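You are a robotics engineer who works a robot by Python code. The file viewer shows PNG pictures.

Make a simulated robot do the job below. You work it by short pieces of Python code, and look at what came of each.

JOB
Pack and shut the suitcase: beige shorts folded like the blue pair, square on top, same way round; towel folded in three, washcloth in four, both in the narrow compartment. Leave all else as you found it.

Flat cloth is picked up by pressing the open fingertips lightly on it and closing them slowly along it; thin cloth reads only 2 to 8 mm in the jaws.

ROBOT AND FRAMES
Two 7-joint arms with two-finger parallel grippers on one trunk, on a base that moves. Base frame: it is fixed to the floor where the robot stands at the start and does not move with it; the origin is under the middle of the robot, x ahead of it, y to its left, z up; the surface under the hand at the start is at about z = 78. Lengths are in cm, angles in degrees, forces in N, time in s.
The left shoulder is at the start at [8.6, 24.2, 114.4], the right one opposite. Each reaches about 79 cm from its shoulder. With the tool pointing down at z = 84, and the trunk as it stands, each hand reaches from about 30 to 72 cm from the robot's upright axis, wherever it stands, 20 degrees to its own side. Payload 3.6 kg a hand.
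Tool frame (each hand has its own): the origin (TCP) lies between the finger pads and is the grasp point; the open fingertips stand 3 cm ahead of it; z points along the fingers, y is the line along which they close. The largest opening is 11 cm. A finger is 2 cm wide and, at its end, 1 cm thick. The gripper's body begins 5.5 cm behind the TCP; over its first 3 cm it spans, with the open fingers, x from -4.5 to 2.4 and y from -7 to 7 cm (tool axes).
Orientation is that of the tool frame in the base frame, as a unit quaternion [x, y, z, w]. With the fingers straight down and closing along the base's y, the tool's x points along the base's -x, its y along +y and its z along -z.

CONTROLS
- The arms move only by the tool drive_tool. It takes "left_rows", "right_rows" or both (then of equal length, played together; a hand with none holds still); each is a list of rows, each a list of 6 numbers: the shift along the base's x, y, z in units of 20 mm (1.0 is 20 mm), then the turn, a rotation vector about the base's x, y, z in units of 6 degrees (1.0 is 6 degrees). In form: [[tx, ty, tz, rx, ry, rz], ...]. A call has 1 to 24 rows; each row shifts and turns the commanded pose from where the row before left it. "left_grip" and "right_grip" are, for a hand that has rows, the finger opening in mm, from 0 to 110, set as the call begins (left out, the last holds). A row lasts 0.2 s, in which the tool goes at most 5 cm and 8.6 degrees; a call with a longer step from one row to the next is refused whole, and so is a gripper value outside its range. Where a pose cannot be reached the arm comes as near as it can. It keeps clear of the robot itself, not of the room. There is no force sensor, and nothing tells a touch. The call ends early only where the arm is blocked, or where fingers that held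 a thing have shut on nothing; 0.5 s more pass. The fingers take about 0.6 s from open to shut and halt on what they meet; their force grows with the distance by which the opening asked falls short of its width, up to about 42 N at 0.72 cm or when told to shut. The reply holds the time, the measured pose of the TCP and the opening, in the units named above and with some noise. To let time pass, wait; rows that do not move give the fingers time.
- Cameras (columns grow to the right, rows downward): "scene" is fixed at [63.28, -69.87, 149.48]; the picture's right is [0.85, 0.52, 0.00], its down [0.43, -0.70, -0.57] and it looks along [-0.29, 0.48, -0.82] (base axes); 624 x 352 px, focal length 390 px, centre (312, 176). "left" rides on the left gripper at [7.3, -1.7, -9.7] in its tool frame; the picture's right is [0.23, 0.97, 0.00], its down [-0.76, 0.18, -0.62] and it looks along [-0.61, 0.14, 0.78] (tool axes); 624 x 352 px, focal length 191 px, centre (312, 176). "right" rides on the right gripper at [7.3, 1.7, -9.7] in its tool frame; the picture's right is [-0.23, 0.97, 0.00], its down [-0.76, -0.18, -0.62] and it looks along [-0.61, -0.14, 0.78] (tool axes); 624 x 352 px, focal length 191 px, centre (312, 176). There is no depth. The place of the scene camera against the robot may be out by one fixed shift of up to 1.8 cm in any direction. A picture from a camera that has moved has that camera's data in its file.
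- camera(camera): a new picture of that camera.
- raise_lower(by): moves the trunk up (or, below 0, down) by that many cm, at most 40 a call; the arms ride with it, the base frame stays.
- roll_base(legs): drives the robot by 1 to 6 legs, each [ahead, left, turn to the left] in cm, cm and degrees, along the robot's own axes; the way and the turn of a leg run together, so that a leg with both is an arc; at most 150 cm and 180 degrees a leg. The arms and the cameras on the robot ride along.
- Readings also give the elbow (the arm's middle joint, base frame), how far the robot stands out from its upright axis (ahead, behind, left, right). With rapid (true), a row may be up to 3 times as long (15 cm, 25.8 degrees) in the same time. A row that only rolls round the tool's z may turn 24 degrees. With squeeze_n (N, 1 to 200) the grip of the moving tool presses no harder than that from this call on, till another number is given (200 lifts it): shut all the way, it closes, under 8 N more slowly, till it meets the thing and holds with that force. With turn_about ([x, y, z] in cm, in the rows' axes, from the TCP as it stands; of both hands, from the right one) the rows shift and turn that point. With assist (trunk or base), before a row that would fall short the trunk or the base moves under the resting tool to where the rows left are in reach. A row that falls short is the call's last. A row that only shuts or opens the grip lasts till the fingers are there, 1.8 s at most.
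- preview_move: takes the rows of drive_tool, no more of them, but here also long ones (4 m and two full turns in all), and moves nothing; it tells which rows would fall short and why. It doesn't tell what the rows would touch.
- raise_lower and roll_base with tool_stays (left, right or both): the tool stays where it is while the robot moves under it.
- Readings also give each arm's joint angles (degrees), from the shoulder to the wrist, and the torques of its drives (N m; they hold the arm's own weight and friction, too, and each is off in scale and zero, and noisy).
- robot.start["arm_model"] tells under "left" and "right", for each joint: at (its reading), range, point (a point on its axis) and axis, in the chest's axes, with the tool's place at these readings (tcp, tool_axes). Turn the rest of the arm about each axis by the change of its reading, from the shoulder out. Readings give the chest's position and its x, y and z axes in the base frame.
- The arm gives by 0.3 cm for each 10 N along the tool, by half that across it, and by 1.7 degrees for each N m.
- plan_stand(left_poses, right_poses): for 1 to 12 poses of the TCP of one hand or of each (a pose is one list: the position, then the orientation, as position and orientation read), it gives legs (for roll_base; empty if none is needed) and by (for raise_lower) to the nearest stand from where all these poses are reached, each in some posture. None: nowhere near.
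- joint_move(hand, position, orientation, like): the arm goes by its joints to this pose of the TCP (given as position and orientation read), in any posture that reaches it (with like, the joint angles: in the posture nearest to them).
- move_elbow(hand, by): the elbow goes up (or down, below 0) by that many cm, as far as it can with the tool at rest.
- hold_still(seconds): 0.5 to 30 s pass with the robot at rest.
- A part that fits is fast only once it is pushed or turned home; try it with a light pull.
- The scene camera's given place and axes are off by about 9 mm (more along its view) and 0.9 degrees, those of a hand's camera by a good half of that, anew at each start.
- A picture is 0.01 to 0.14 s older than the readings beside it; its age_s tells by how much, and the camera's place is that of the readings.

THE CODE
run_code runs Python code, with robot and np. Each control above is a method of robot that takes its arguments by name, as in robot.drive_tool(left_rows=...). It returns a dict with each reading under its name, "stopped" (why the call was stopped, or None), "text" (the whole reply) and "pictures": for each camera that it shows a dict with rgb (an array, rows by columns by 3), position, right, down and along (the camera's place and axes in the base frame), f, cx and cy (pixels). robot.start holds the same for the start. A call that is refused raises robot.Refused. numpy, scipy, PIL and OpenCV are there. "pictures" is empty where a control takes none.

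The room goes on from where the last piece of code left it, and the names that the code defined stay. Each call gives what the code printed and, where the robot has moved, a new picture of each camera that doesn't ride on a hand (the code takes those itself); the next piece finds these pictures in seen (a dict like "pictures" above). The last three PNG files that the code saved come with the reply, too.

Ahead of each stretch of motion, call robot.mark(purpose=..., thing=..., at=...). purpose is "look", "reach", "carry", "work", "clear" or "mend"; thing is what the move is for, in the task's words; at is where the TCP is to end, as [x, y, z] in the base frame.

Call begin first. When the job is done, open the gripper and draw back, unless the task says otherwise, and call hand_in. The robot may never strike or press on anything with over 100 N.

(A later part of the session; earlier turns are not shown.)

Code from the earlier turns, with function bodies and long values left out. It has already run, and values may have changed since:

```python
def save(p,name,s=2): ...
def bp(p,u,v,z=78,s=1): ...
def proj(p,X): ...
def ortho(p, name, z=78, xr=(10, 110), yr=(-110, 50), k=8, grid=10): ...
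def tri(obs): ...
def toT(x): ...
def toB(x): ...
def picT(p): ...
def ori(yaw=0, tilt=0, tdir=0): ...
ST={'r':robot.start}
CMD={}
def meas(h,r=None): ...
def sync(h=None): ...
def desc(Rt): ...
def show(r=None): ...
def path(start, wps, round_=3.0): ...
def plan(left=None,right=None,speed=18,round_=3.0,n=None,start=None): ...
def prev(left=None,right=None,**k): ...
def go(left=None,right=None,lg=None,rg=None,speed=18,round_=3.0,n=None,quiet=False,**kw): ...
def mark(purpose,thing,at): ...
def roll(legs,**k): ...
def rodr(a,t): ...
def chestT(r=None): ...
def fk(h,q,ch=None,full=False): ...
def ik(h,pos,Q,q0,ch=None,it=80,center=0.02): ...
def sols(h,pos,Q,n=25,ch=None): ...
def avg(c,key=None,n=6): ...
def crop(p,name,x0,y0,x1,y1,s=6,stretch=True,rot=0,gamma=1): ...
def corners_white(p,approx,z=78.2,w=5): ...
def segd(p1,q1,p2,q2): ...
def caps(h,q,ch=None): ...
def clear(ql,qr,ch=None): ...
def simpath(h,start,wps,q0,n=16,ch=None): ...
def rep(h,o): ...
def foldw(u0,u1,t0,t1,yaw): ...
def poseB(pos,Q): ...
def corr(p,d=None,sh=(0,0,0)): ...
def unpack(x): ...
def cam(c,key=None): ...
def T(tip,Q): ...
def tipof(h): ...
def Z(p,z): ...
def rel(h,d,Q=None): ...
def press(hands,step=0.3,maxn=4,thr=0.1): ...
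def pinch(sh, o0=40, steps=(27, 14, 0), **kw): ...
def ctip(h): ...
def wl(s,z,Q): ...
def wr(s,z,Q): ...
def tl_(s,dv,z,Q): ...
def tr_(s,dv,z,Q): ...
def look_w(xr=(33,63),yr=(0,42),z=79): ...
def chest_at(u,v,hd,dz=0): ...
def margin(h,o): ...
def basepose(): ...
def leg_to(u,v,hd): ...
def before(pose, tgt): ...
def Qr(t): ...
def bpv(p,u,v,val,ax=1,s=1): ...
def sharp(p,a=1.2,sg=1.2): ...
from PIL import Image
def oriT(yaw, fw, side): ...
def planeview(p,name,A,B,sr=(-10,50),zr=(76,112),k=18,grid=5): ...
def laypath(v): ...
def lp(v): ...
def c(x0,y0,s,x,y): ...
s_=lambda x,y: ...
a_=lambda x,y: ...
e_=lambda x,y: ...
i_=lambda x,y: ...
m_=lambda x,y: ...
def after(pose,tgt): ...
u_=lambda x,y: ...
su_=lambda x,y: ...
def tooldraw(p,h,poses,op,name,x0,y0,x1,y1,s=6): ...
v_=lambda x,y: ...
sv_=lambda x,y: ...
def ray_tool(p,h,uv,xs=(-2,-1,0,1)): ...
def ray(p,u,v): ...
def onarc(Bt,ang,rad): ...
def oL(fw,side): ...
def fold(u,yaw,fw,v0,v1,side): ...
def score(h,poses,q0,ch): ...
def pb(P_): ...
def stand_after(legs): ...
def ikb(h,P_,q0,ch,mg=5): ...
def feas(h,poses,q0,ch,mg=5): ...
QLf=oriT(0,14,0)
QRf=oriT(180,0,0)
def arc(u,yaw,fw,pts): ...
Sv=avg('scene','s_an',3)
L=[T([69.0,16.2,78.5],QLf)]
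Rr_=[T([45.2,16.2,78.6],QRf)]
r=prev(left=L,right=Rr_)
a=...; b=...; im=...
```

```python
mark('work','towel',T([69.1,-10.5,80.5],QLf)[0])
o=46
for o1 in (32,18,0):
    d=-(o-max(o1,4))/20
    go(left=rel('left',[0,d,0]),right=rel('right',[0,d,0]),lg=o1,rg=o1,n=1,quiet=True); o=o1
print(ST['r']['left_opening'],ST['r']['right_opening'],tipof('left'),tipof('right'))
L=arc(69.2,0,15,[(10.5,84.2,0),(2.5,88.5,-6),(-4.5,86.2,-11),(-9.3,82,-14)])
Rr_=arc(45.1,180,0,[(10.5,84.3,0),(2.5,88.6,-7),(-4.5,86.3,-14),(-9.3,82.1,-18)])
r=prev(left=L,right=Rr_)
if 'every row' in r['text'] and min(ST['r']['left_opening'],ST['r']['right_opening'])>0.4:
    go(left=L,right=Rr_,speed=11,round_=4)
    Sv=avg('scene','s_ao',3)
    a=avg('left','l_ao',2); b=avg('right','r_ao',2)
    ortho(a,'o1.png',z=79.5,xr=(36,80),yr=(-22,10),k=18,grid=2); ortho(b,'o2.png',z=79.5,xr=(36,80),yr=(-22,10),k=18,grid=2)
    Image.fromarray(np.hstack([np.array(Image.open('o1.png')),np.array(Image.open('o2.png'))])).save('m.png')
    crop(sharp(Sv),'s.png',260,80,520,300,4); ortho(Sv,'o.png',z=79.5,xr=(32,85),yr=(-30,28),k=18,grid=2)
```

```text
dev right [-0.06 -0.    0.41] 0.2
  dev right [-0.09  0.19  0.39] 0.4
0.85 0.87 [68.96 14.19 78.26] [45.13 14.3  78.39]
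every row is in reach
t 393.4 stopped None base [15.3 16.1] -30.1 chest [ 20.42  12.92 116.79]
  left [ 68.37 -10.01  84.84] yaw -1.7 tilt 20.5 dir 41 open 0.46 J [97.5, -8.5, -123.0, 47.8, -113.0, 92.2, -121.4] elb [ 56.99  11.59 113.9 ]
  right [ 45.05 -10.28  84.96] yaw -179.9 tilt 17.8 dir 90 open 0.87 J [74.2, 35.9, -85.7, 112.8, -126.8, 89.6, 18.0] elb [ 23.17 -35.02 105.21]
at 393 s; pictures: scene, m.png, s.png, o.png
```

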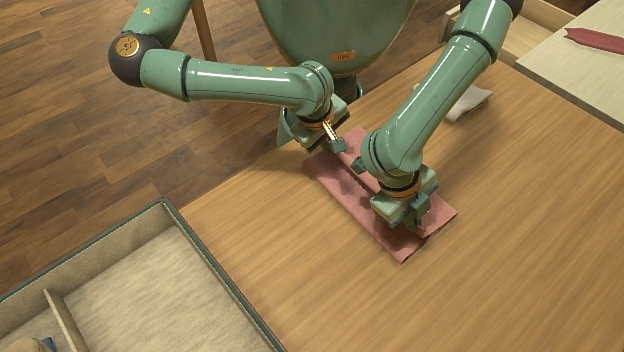

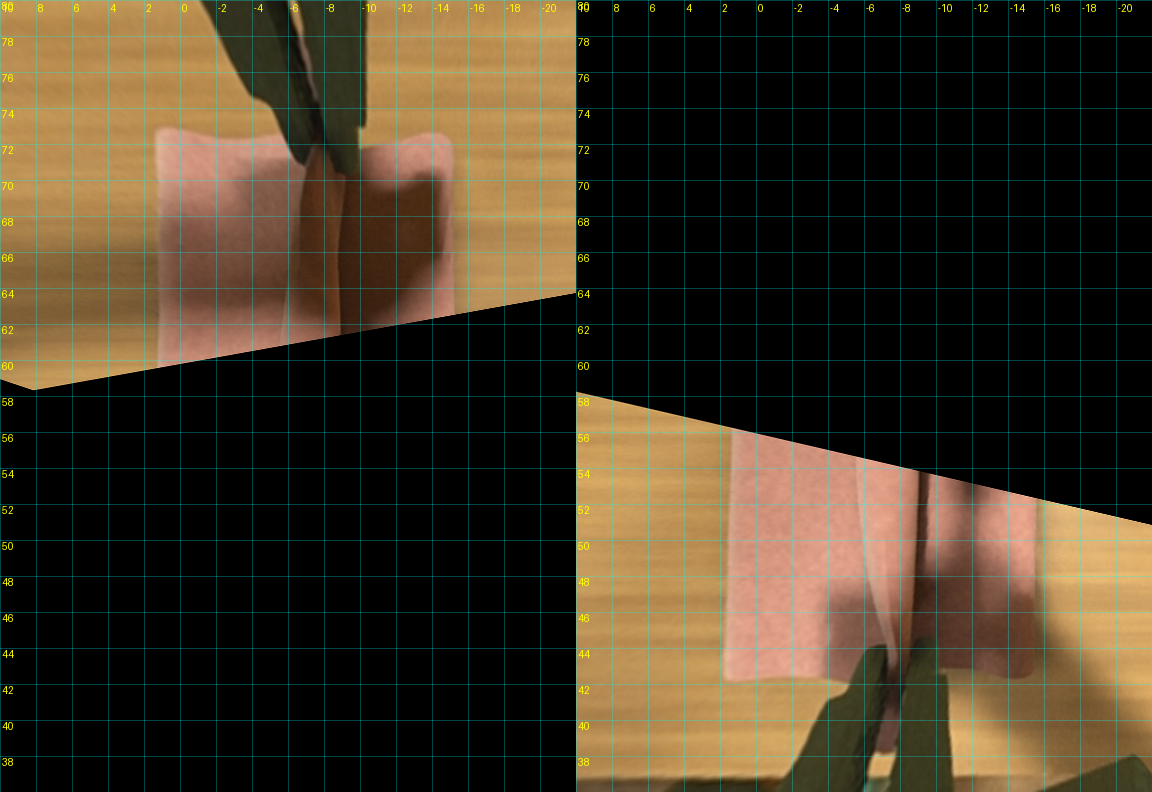

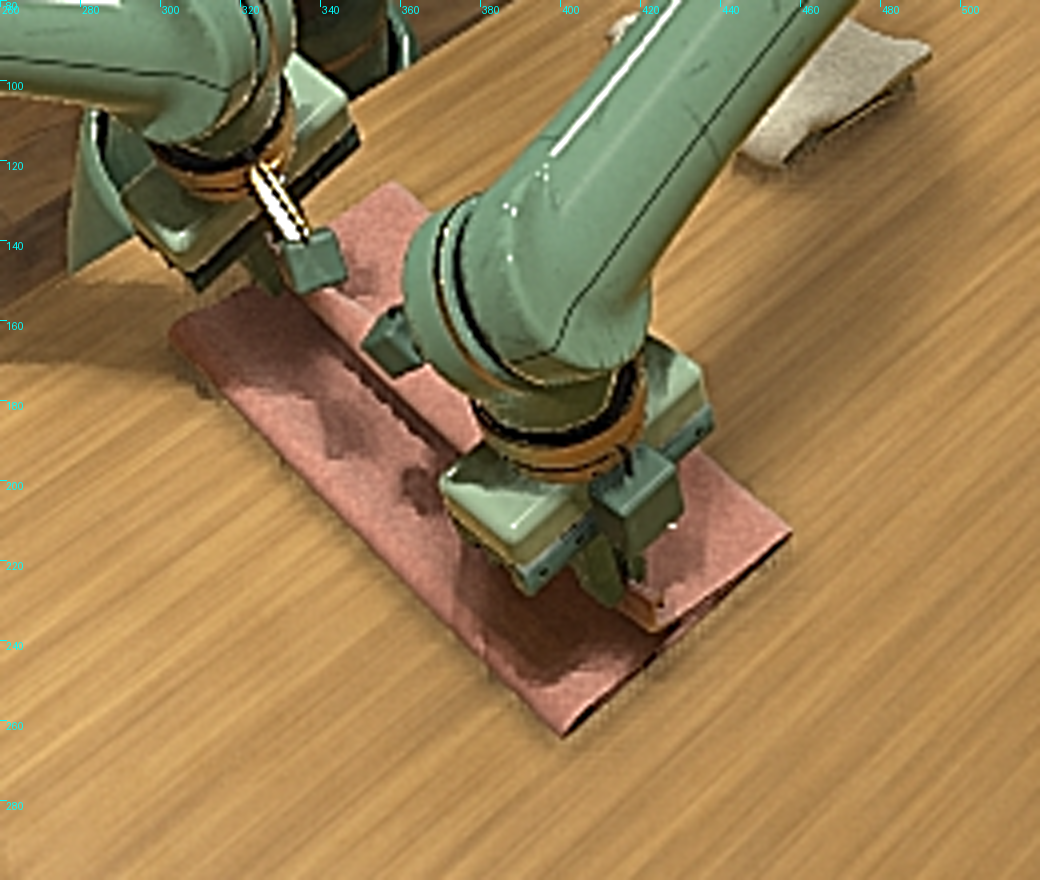

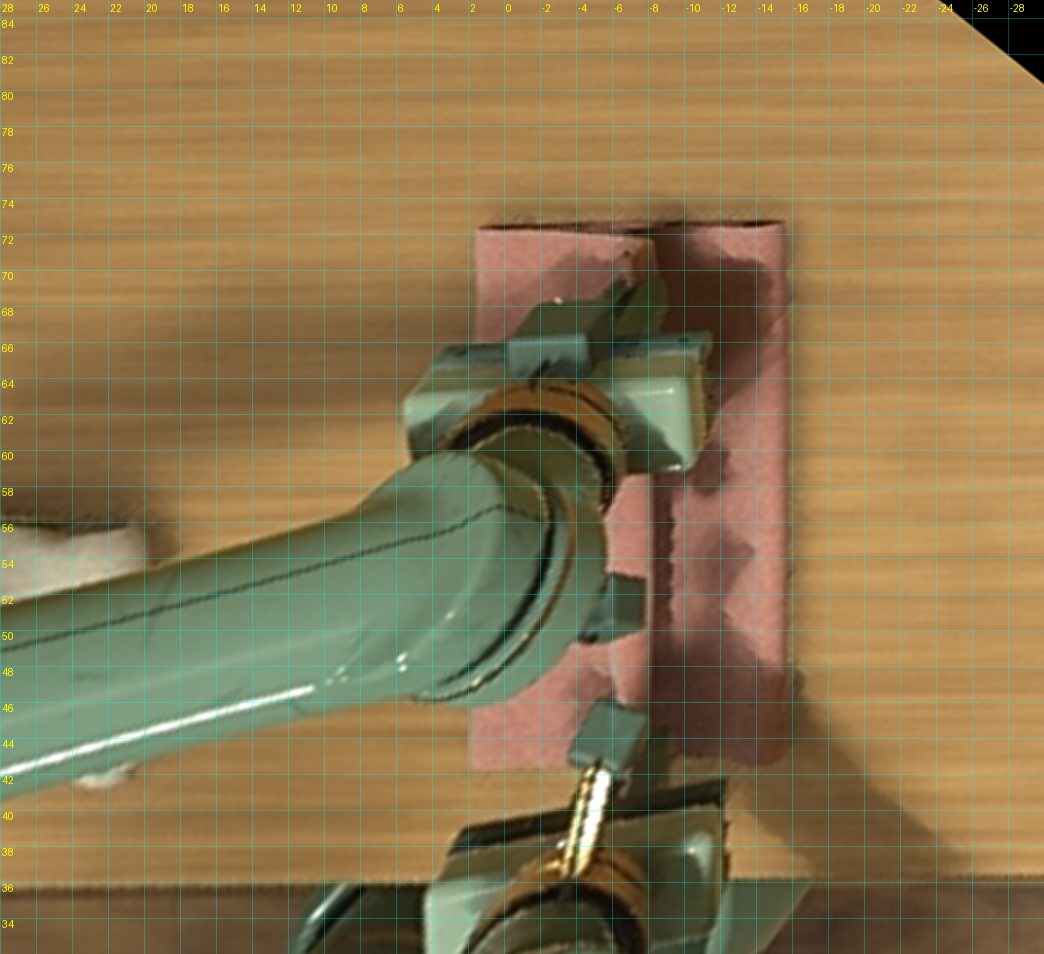

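```python
L=[T([69.2,-10.1,80.6],oriT(0,15,-12))]; Rr_=[T([45.1,-10.5,80.7],oriT(180,0,-15))]
go(left=L,right=Rr_,n=2,quiet=True)
mark('clear','towel',T([69.2,-12.9,81],QLf)[0])
L=[T([69.2,-12.8,80.8],oriT(0,15,-1))]; Rr_=[T([45.1,-13.2,80.9],oriT(180,0,-2))]
r=prev(left=L,right=Rr_)
go(left=L,right=Rr_,lg=52,rg=52,n=2)
Sv=avg('scene','s_ap',3); crop(sharp(Sv),'s.png',260,80,520,300,4)
a=avg('left','l_ap',2); b=avg('right','r_ap',2)
im=np.hstack([a['rgb'][20:220,180:440],b['rgb'][20:220,180:440]]).astype(np.uint8)
Image.fromarray(im).resize((im.shape[1]*5//2,im.shape[0]*5//2),Image.LANCZOS).save('m.png')
```

```text
every row is in reach
t 396.2 stopped None base [15.3 16.1] -30.2 chest [ 20.41  12.9  116.78]
  left [ 68.34 -12.79  83.75] yaw -0.2 tilt 15.0 dir 3 open 5.24 J [95.6, -4.2, -117.2, 53.0, -115.0, 79.1, -110.8] elb [ 58.41  13.25 113.09]
  right [ 45.03 -13.34  83.94] yaw -179.9 tilt 2.1 dir 84 open 5.2 J [80.9, 33.2, -94.4, 113.6, -138.9, 97.6, 22.2] elb [ 25.31 -34.79 107.41]
at 396 s; pictures: scene, s.png, m.png
```

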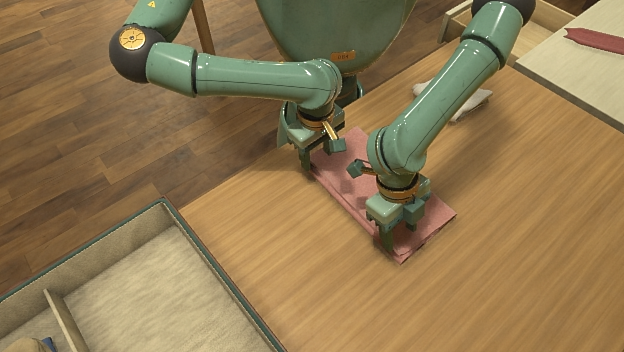

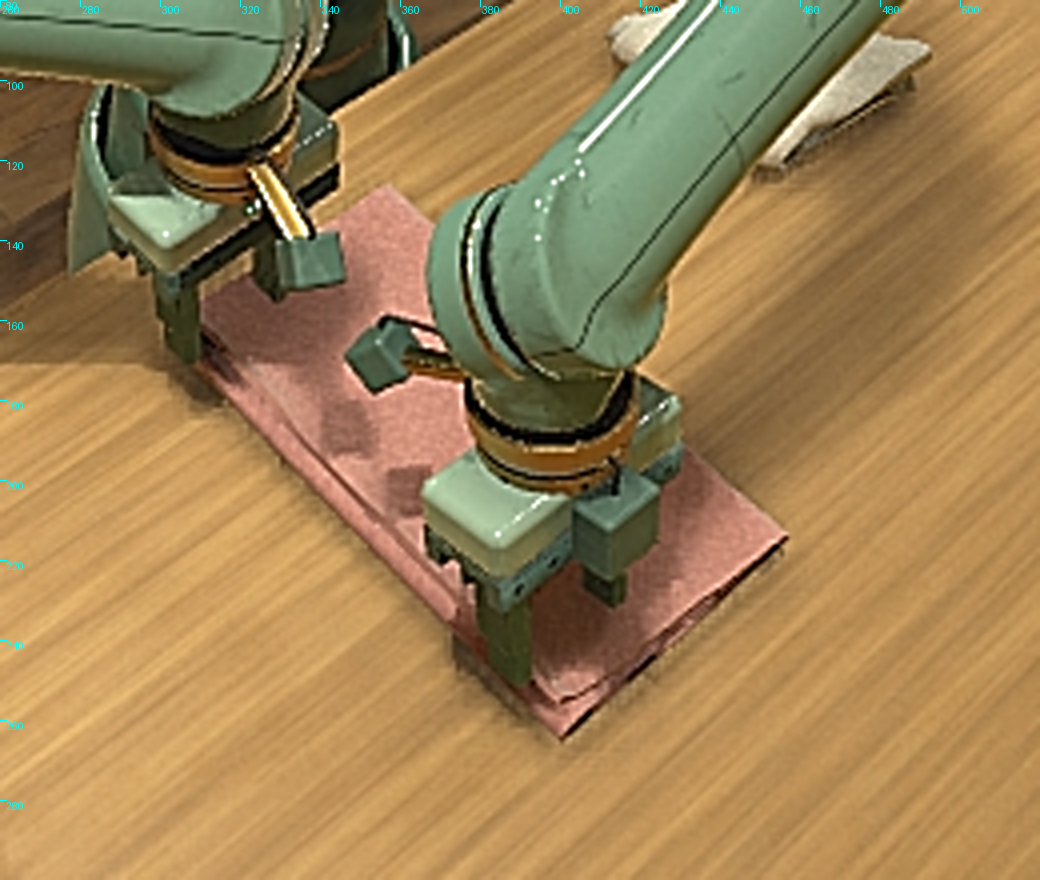

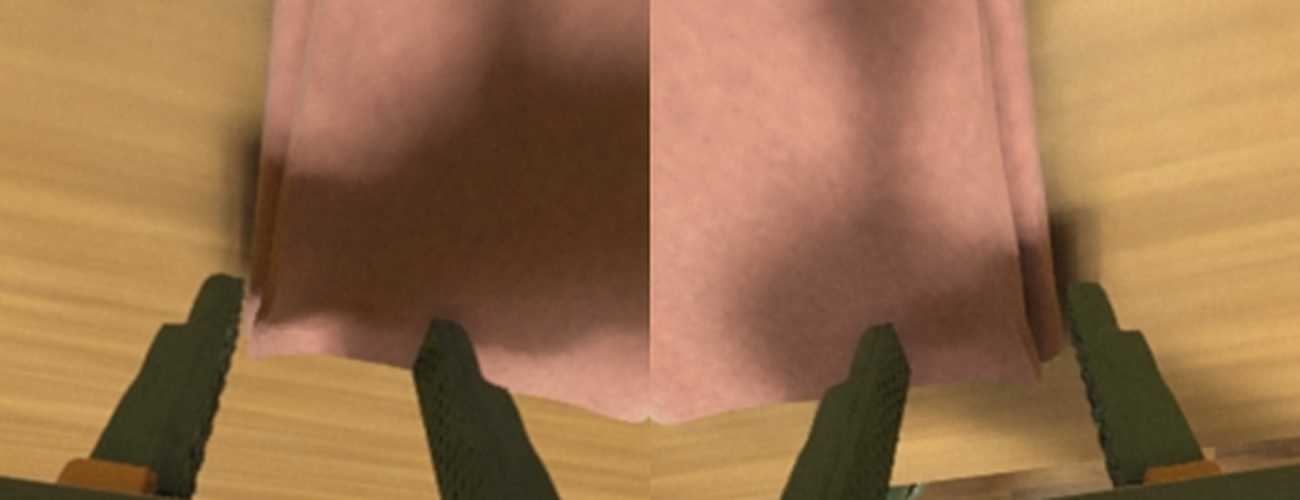

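```python
QLf=oriT(0,15,0)
L=[T([69.0,-13.0,78.8],QLf)]; Rr_=[T([45.3,-13.2,78.9],QRf)]
mark('reach','towel',L[0][0])
go(left=L,right=Rr_,lg=66,rg=66,n=3,quiet=True)
print(tipof('left'),tipof('right'))
press(['left','right'],0.3,5,0.2)
mark('work','towel',CMD['left'][0])
ims=[]; o=66
for o1 in (48,30):
    d=(o-max(o1,4))/20
    go(left=rel('left',[0,d,0]),right=rel('right',[0,d,0]),lg=o1,rg=o1,n=1,quiet=True); o=o1
    print(ST['r']['left_opening'],ST['r']['right_opening'],tipof('left'),tipof('right'))
    a=cam('left'); b=cam('right'); ims.append(np.hstack([a['rgb'][60:220,210:410],b['rgb'][60:220,210:410]]))
im=np.vstack(ims).astype(np.uint8)
Image.fromarray(im).resize((im.shape[1]*3,im.shape[0]*3),Image.LANCZOS).save('m.png')
Sv=avg('scene','s_aq',3); crop(sharp(Sv),'s.png',340,180,480,280,8)
```

```text
[ 69.   -12.88  78.94] [ 45.21 -13.18  79.01]
left tip [ 68.96 -12.91  78.71] dz 0.21 [15.05, -1.68, 3.41, -1.09, 0.34, -0.15, -0.03]
right tip [ 45.17 -13.17  78.84] dz 0.24 [10.44, 0.29, 5.84, 0.96, -0.29, -0.37, -0.01]
4.76 4.76 [ 68.9  -12.08  78.77] [ 45.25 -12.3   78.88]
2.76 2.76 [ 68.88 -11.14  78.8 ] [ 45.23 -11.35  78.88]
at 400 s; pictures: scene, m.png, s.png
```

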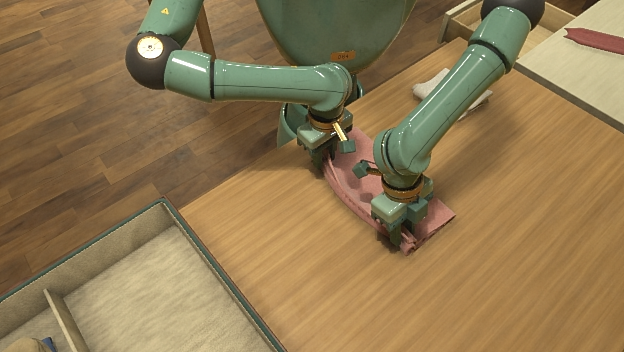

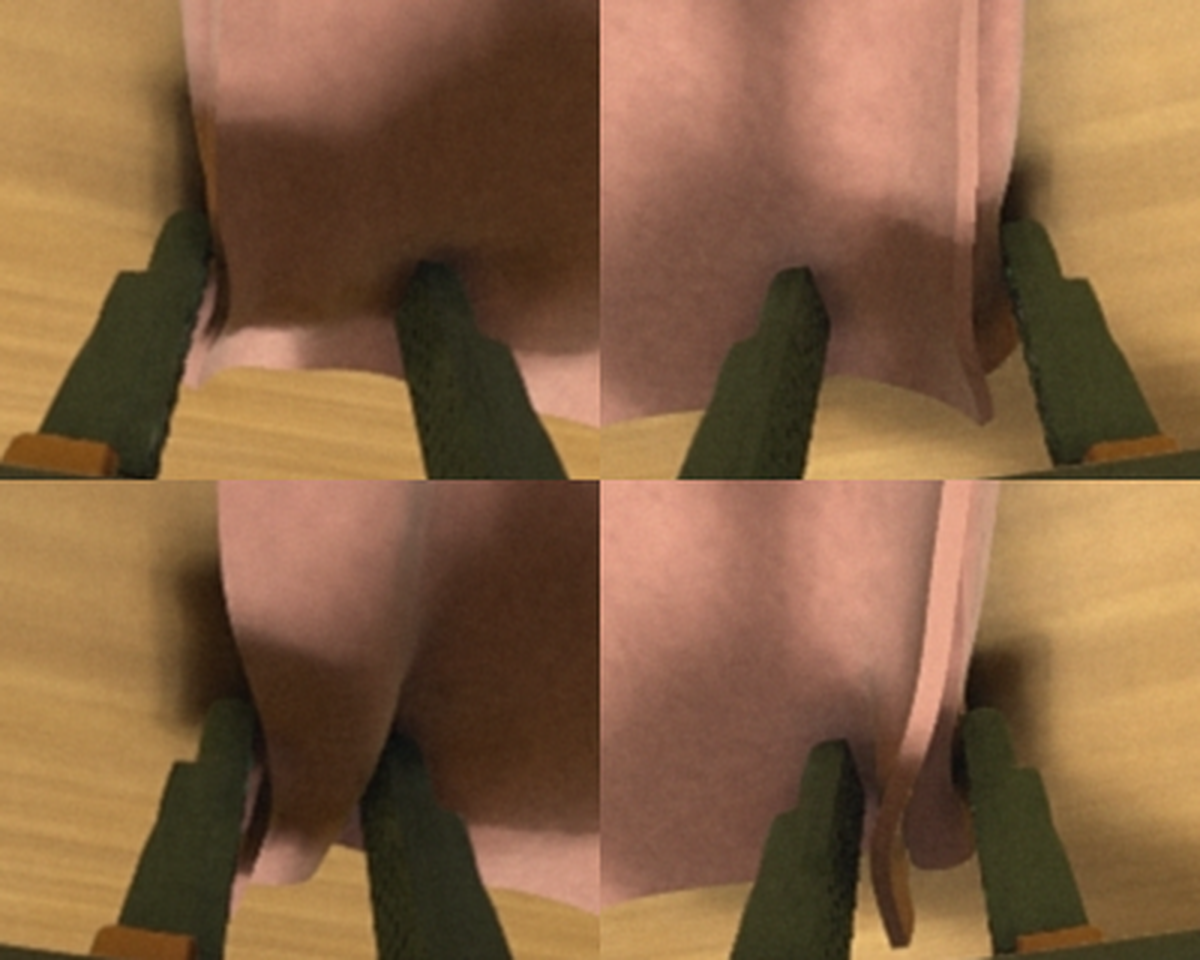

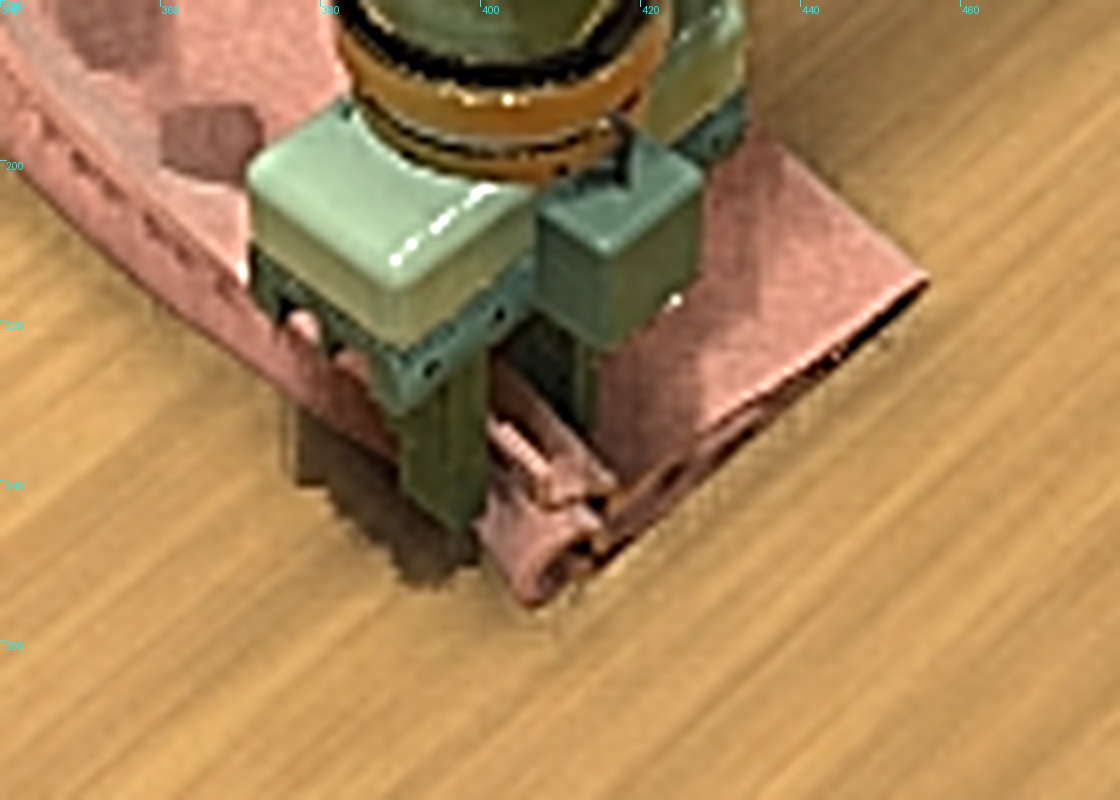

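```python
go(left=rel('left',[0,0.9,0]),right=rel('right',[0,0.9,0]),lg=0,rg=0,n=2,quiet=True)
print(ST['r']['left_opening'],ST['r']['right_opening'],tipof('left'),tipof('right'))
mark('carry','towel',T([69,-57,79.8],QLf)[0])
L=[T([69.3,-8,86],QLf),T([69.4,-2.5,96],oriT(0,17,0)),T([69.4,-1,103],oriT(0,18,0))]
Rr_=[T([45.0,-8.2,86],QRf),T([44.9,-2.7,96],QRf),T([44.9,-1.2,103],QRf)]
r=prev(left=L,right=Rr_)
if 'every row' in r['text'] and min(ST['r']['left_opening'],ST['r']['right_opening'])>0.6:
    go(left=L,right=Rr_,speed=13,round_=4)
    Sv=cam('scene','s_ar'); crop(sharp(Sv),'s.png',300,20,560,260,4)
    a=cam('left'); b=cam('right')
    im=np.hstack([a['rgb'][0:220,190:430],b['rgb'][0:220,190:430]]).astype(np.uint8)
    Image.fromarray(im).resize((im.shape[1]*5//2,im.shape[0]*5//2),Image.LANCZOS).save('m.png')
```

```text
0.9 1.1 [ 68.86 -10.35  78.79] [ 45.26 -10.58  78.87]
every row is in reach
t 403.6 stopped None base [15.3 16.1] -30.2 chest [ 20.46  12.9  116.76]
  left [ 68.32  -0.94 105.86] yaw 0.1 tilt 17.4 dir 0 open 0.87 J [128.3, 22.0, -114.7, 95.3, -109.6, 93.1, -109.4] elb [ 62.02  27.44 129.8 ]
  right [ 44.86  -1.18 106.04] yaw -179.8 tilt 0.4 dir -9 open 1.1 J [104.1, 12.2, -77.4, 116.5, -123.8, 124.4, 31.8] elb [ 34.82 -27.76 119.6 ]
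at 405 s; pictures: scene, s.png, m.png
```

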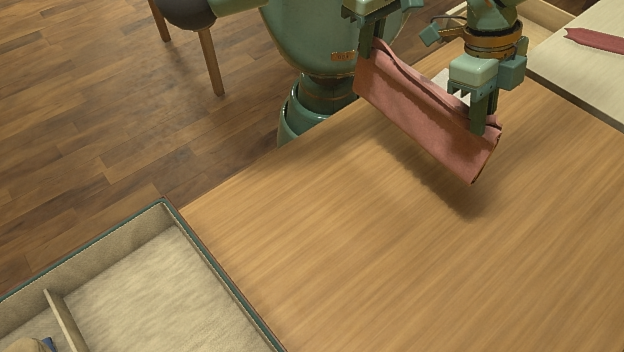

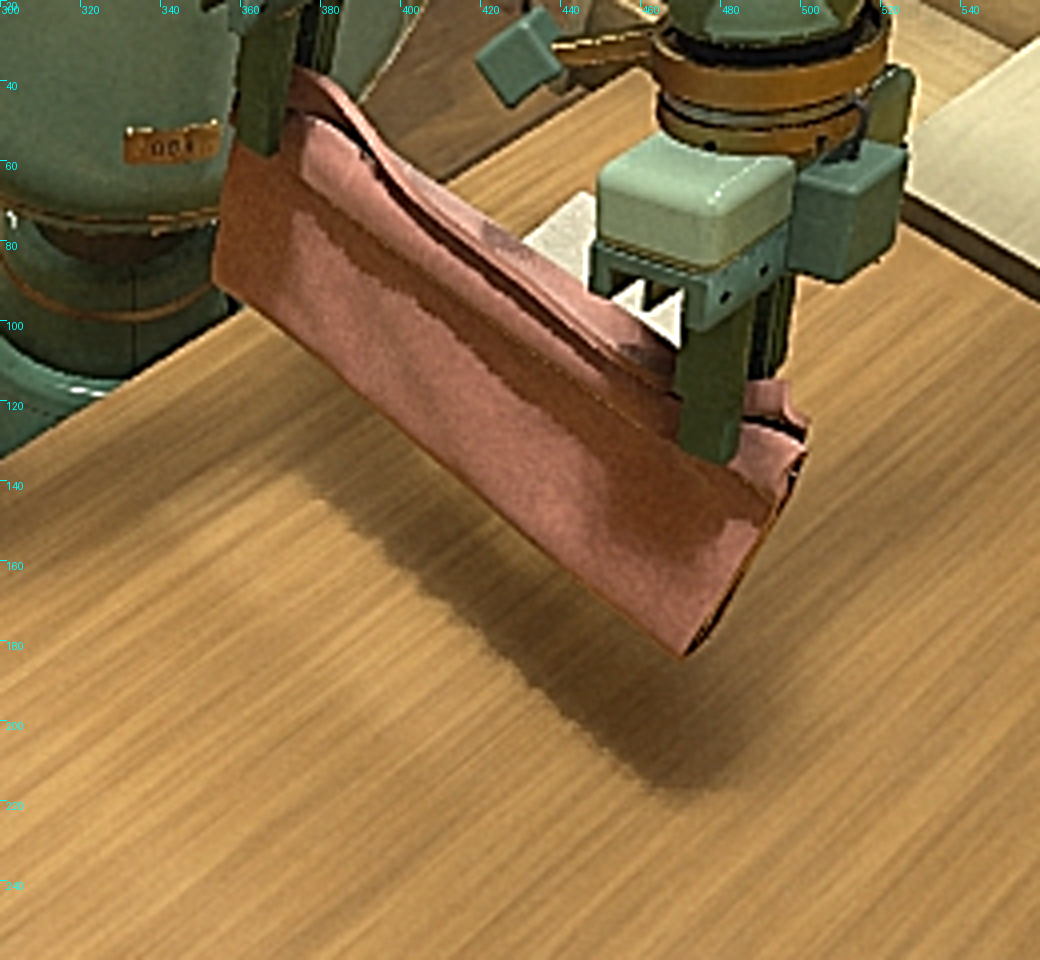

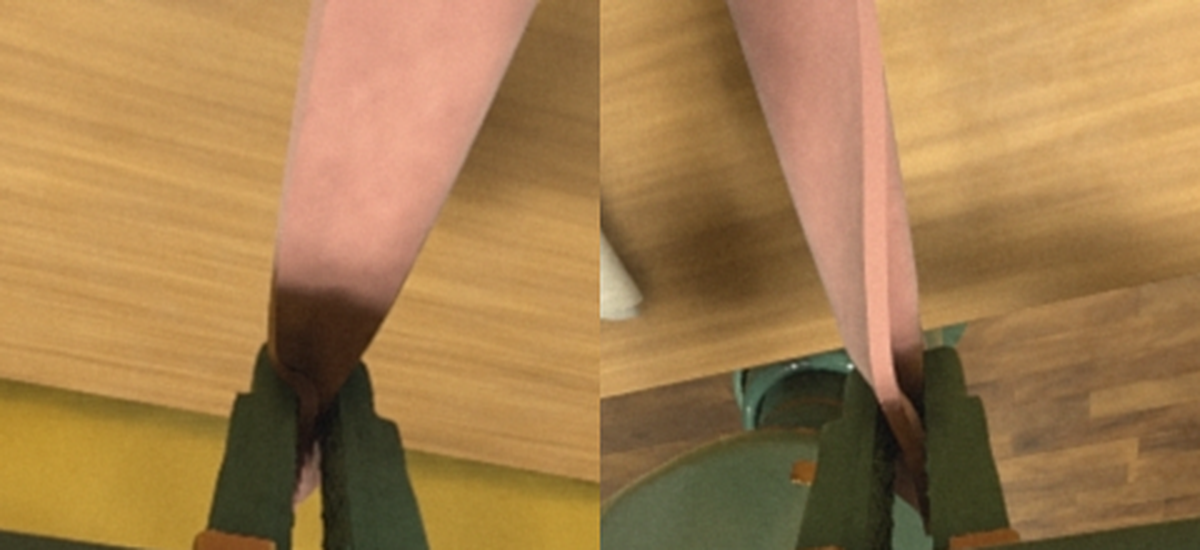

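```python
roll([leg_to(15.0,-30.3,-30)])
Sv=cam('scene','s_as'); save(Sv,'s.png')
a=cam('left','l_as'); b=cam('right','r_as')
ortho(a,'o1.png',z=79,xr=(34,80),yr=(-72,-38),k=16,grid=2); ortho(b,'o2.png',z=79,xr=(34,80),yr=(-72,-38),k=16,grid=2)
Image.fromarray(np.hstack([np.array(Image.open('o1.png')),np.array(Image.open('o2.png'))])).save('m.png')
im=np.vstack([a['rgb'],b['rgb']]).astype(np.uint8)
Image.fromarray(im).resize((im.shape[1]*2,im.shape[0]*2),Image.LANCZOS).save('m2.png'); save(Sv,'s.png')
```

```text
t 409.9 stopped None base [ 15.19 -30.47] -29.7 chest [ 20.37 -33.53 116.76]
  left [ 68.3  -47.19 105.87] yaw 0.3 tilt 17.5 dir 1 open 0.87 J [128.3, 22.1, -114.7, 95.4, -109.6, 93.1, -109.4] elb [ 61.96 -18.66 129.8 ]
  right [ 44.82 -47.53 106.05] yaw -179.6 tilt 0.5 dir 10 open 1.1 J [104.0, 12.3, -77.4, 116.6, -123.8, 124.4, 31.8] elb [ 34.93 -74.   119.49]
at 411 s; pictures: scene, m.png, m2.png, s.png
```

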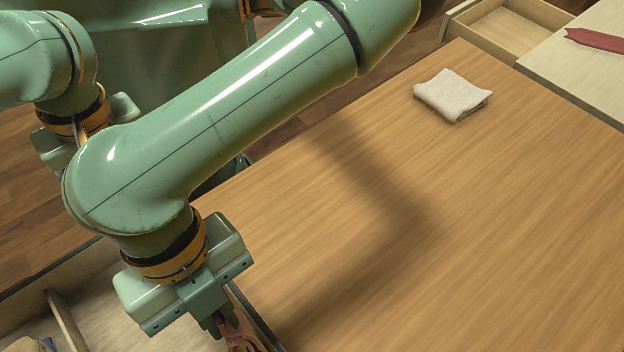

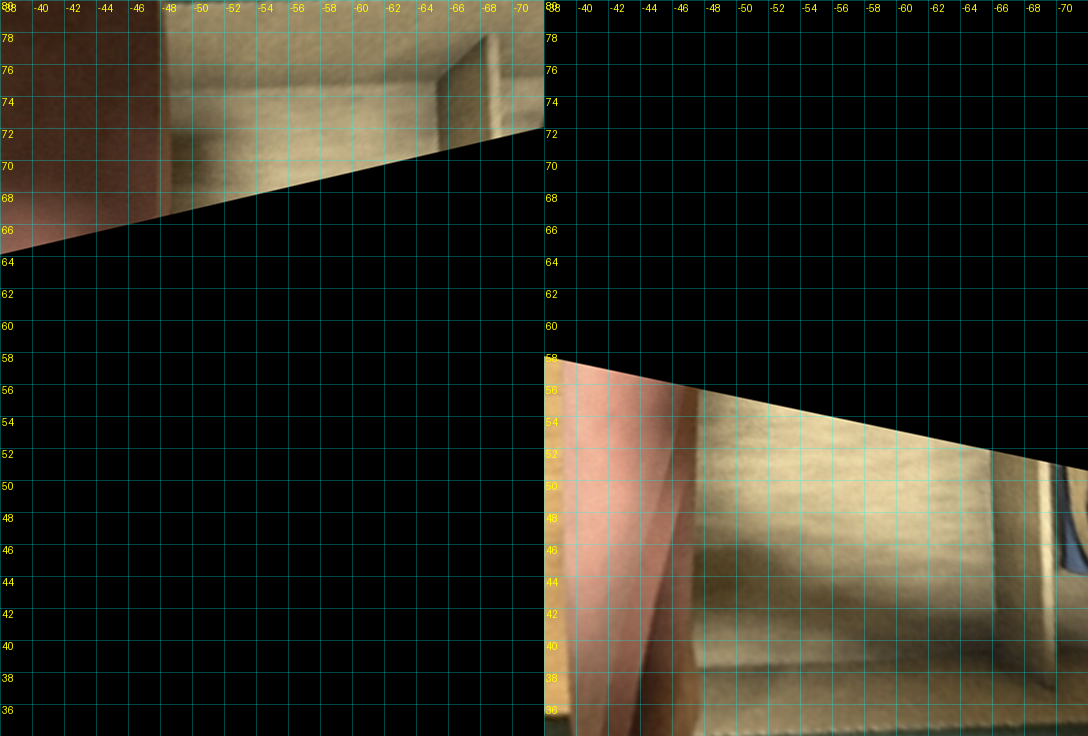

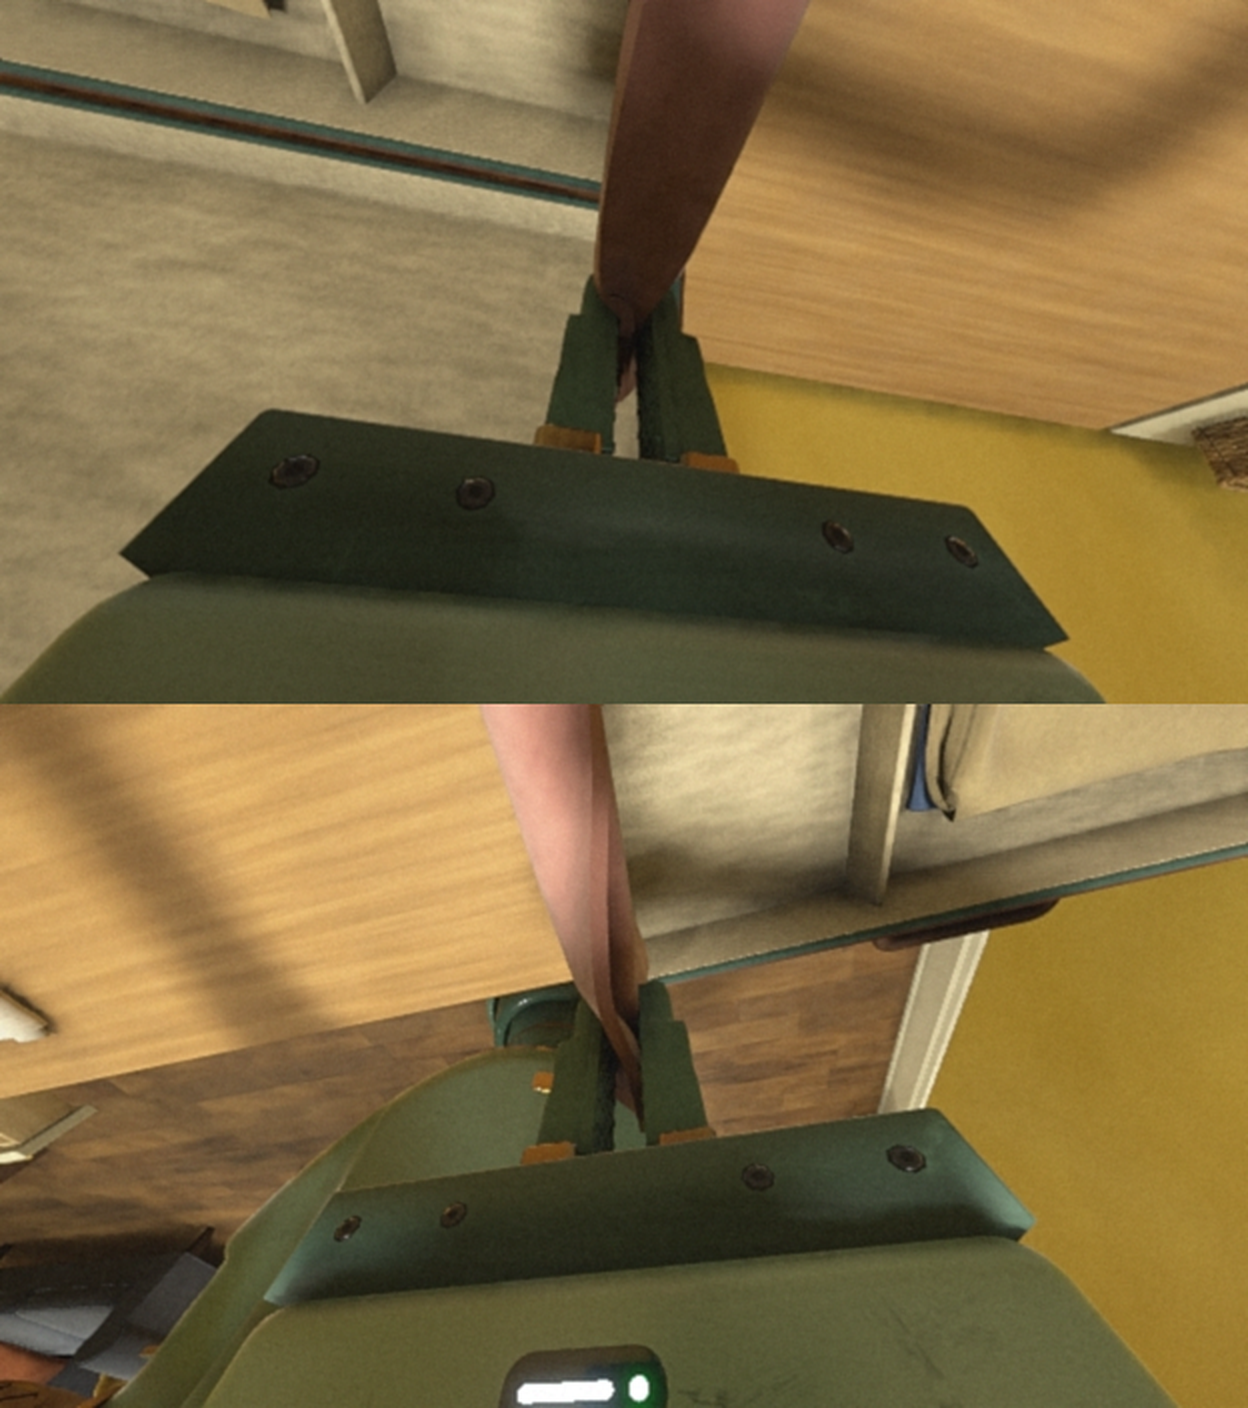

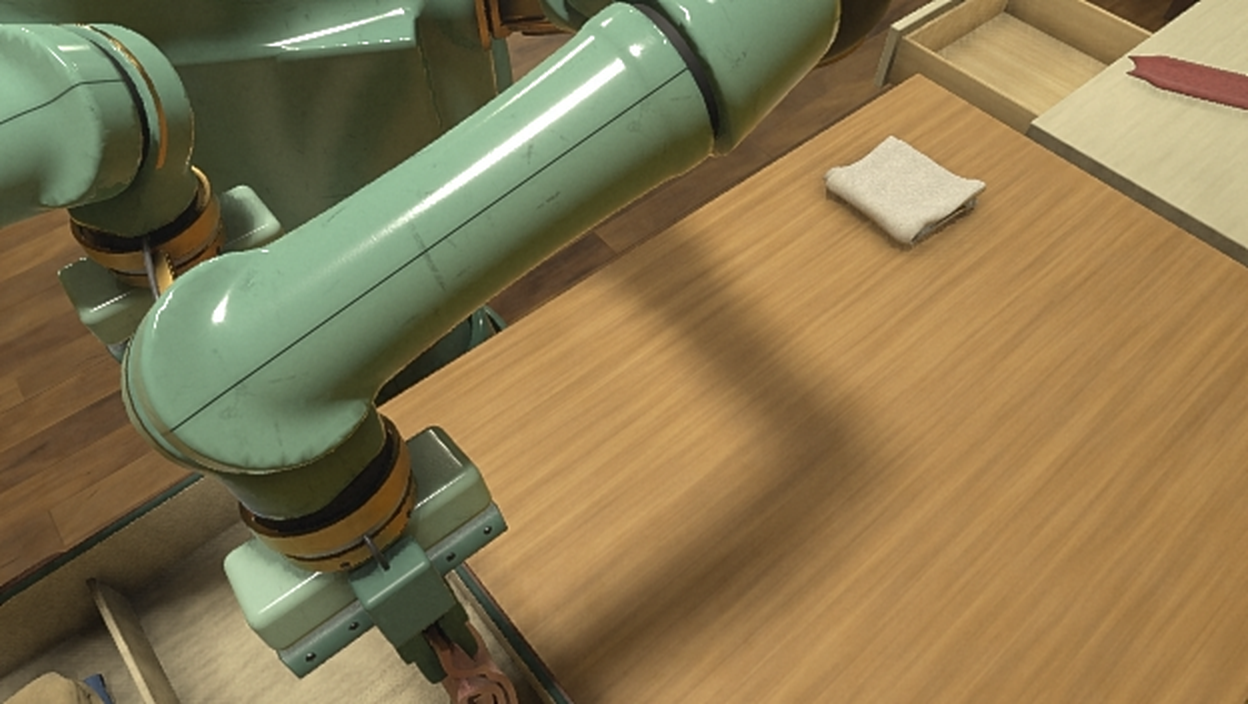

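```python
L=[T([68.9,-46.3,95],oriT(0,17,0)),T([68.8,-46.6,90.3],oriT(0,16,0)),T([68.8,-52.5,84.6],oriT(0,16,-6)),T([68.8,-56.9,80.4],oriT(0,15,-6))]
Rr_=[T([44.5,-46.9,95],QRf),T([44.4,-47.2,90.3],QRf),T([44.4,-53.1,84.6],oriT(180,0,-6)),T([44.4,-57.5,80.5],oriT(180,0,-6))]
r=prev(left=L,right=Rr_)
if 'every row' in r['text']:
    go(left=L,right=Rr_,speed=11,round_=2)
    Sv=avg('scene','s_at',2)
    a=avg('left','l_at',2); b=avg('right','r_at',2)
    ortho(a,'o1.png',z=80,xr=(34,80),yr=(-72,-38),k=16,grid=2); ortho(b,'o2.png',z=80,xr=(34,80),yr=(-72,-38),k=16,grid=2)
    Image.fromarray(np.hstack([np.array(Image.open('o1.png')),np.array(Image.open('o2.png'))])).save('m.png')
    im=np.vstack([a['rgb'][:240],b['rgb'][:240]]).astype(np.uint8)
    Image.fromarray(im).resize((im.shape[1]*2,im.shape[0]*2),Image.LANCZOS).save('m2.png'); crop(sharp(Sv),'s.png',0,170,320,352,4)
```

```text
every row is in reach
t 415.1 stopped None base [ 15.1  -30.49] -29.7 chest [ 20.39 -33.31 116.79]
  left [ 67.93 -57.06  83.3 ] yaw -0.9 tilt 15.9 dir 21 open 0.85 J [96.8, -4.6, -120.7, 54.4, -113.1, 82.3, -112.4] elb [ 58.29 -32.98 113.59]
  right [ 44.51 -57.56  83.62] yaw 179.9 tilt 5.7 dir 89 open 1.1 J [78.1, 33.0, -92.5, 114.7, -138.2, 96.2, 23.8] elb [ 25.18 -80.61 106.29]
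at 415 s; pictures: scene, m.png, m2.png, s.png
```

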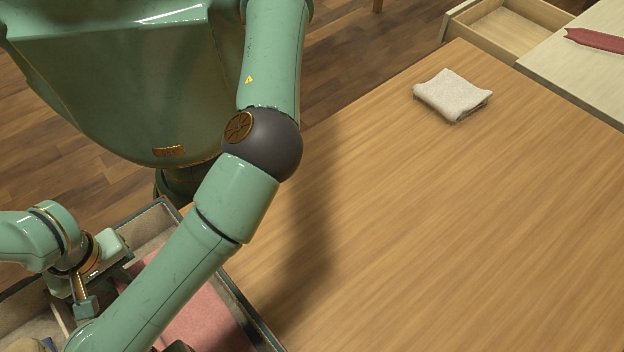

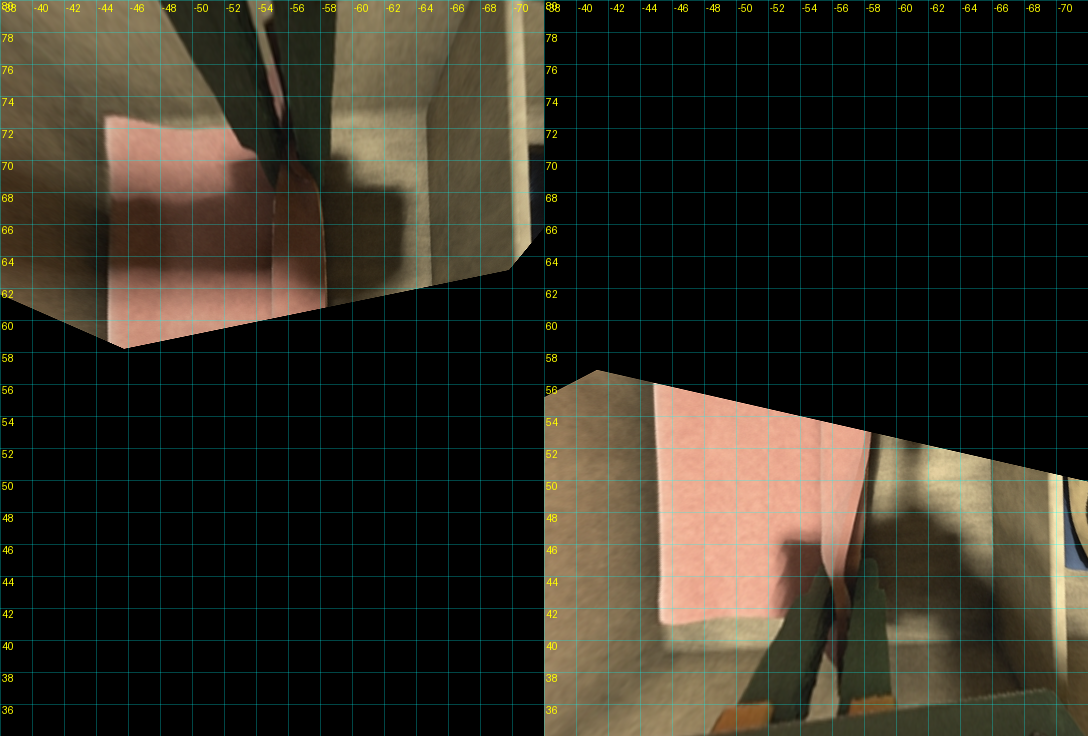

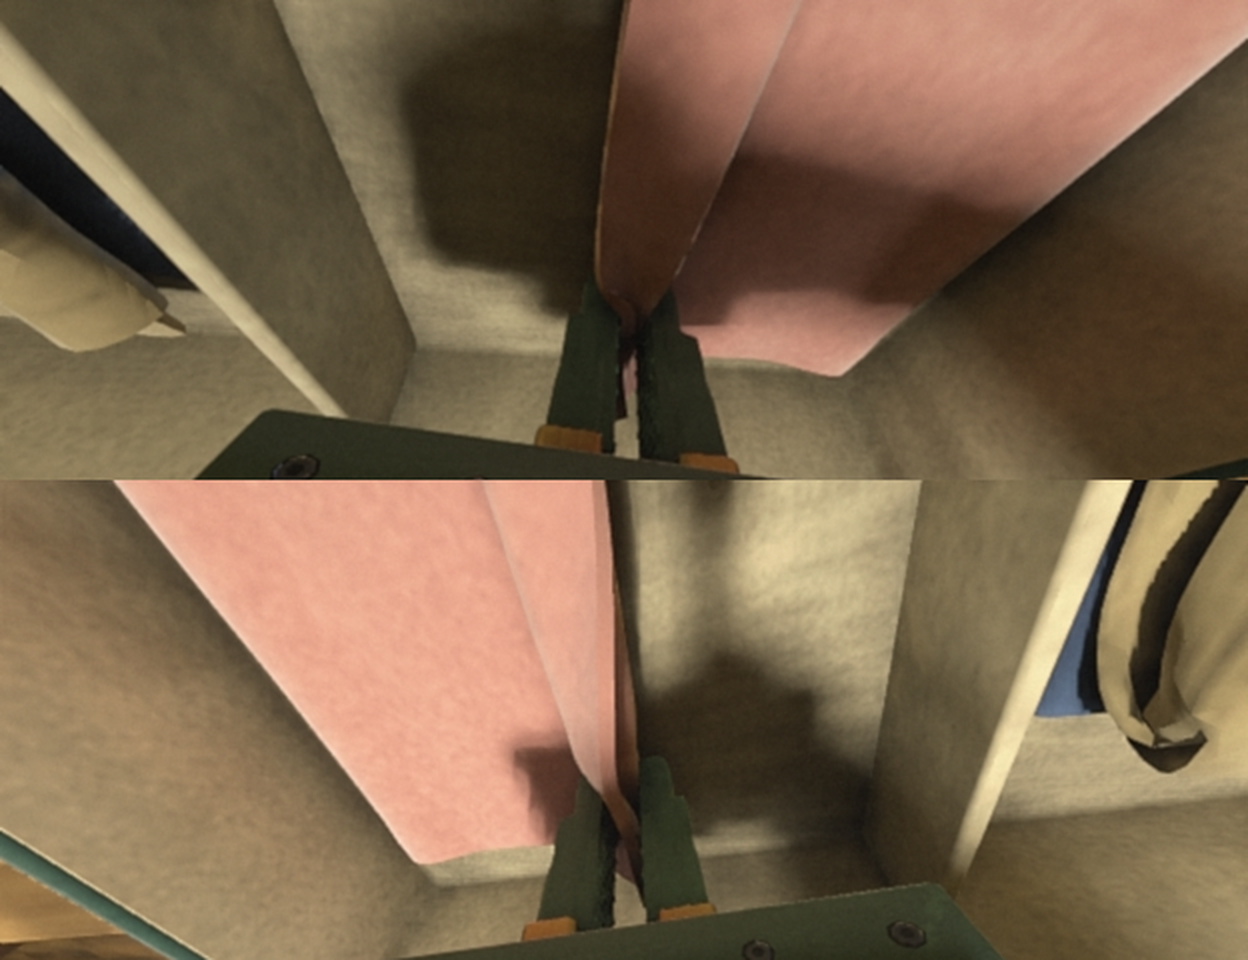

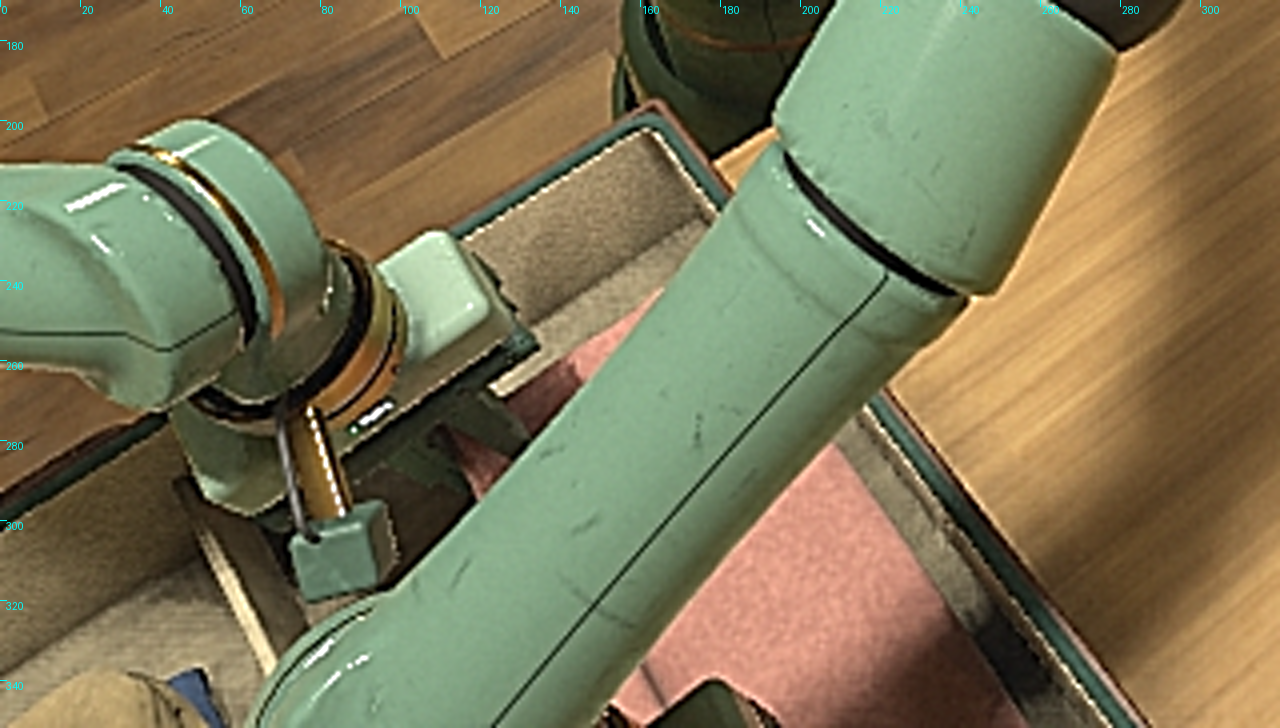

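```python
go(left=[T([68.7,-57.4,80.2],oriT(0,15,-3))],right=[T([44.4,-58.0,80.3],oriT(180,0,-3))],n=1,quiet=True)
mark('clear','towel',T([68,-59,95],QLf)[0])
go(left=[T([68.7,-59.8,80.4],QLf)],right=[T([44.4,-60.3,80.5],QRf)],lg=56,rg=56,n=2)
a=avg('left','l_au',2); b=avg('right','r_au',2)
im=np.vstack([a['rgb'][:240],b['rgb'][:240]]).astype(np.uint8)
Image.fromarray(im).resize((im.shape[1]*2,im.shape[0]*2),Image.LANCZOS).save('m2.png')
```

```text
t 417.6 stopped None base [ 15.1  -30.49] -29.7 chest [ 20.38 -33.33 116.79]
  left [ 67.87 -59.72  83.32] yaw -0.1 tilt 14.9 dir 0 open 5.57 J [95.2, -5.7, -118.1, 51.5, -113.6, 77.3, -110.1] elb [ 57.81 -33.46 112.89]
  right [ 44.45 -60.21  83.44] yaw 179.8 tilt 0.3 dir -170 open 5.54 J [81.1, 33.7, -95.8, 114.2, -140.8, 98.8, 22.6] elb [ 25.23 -81.11 107.5 ]
at 418 s; pictures: scene, m2.png
```

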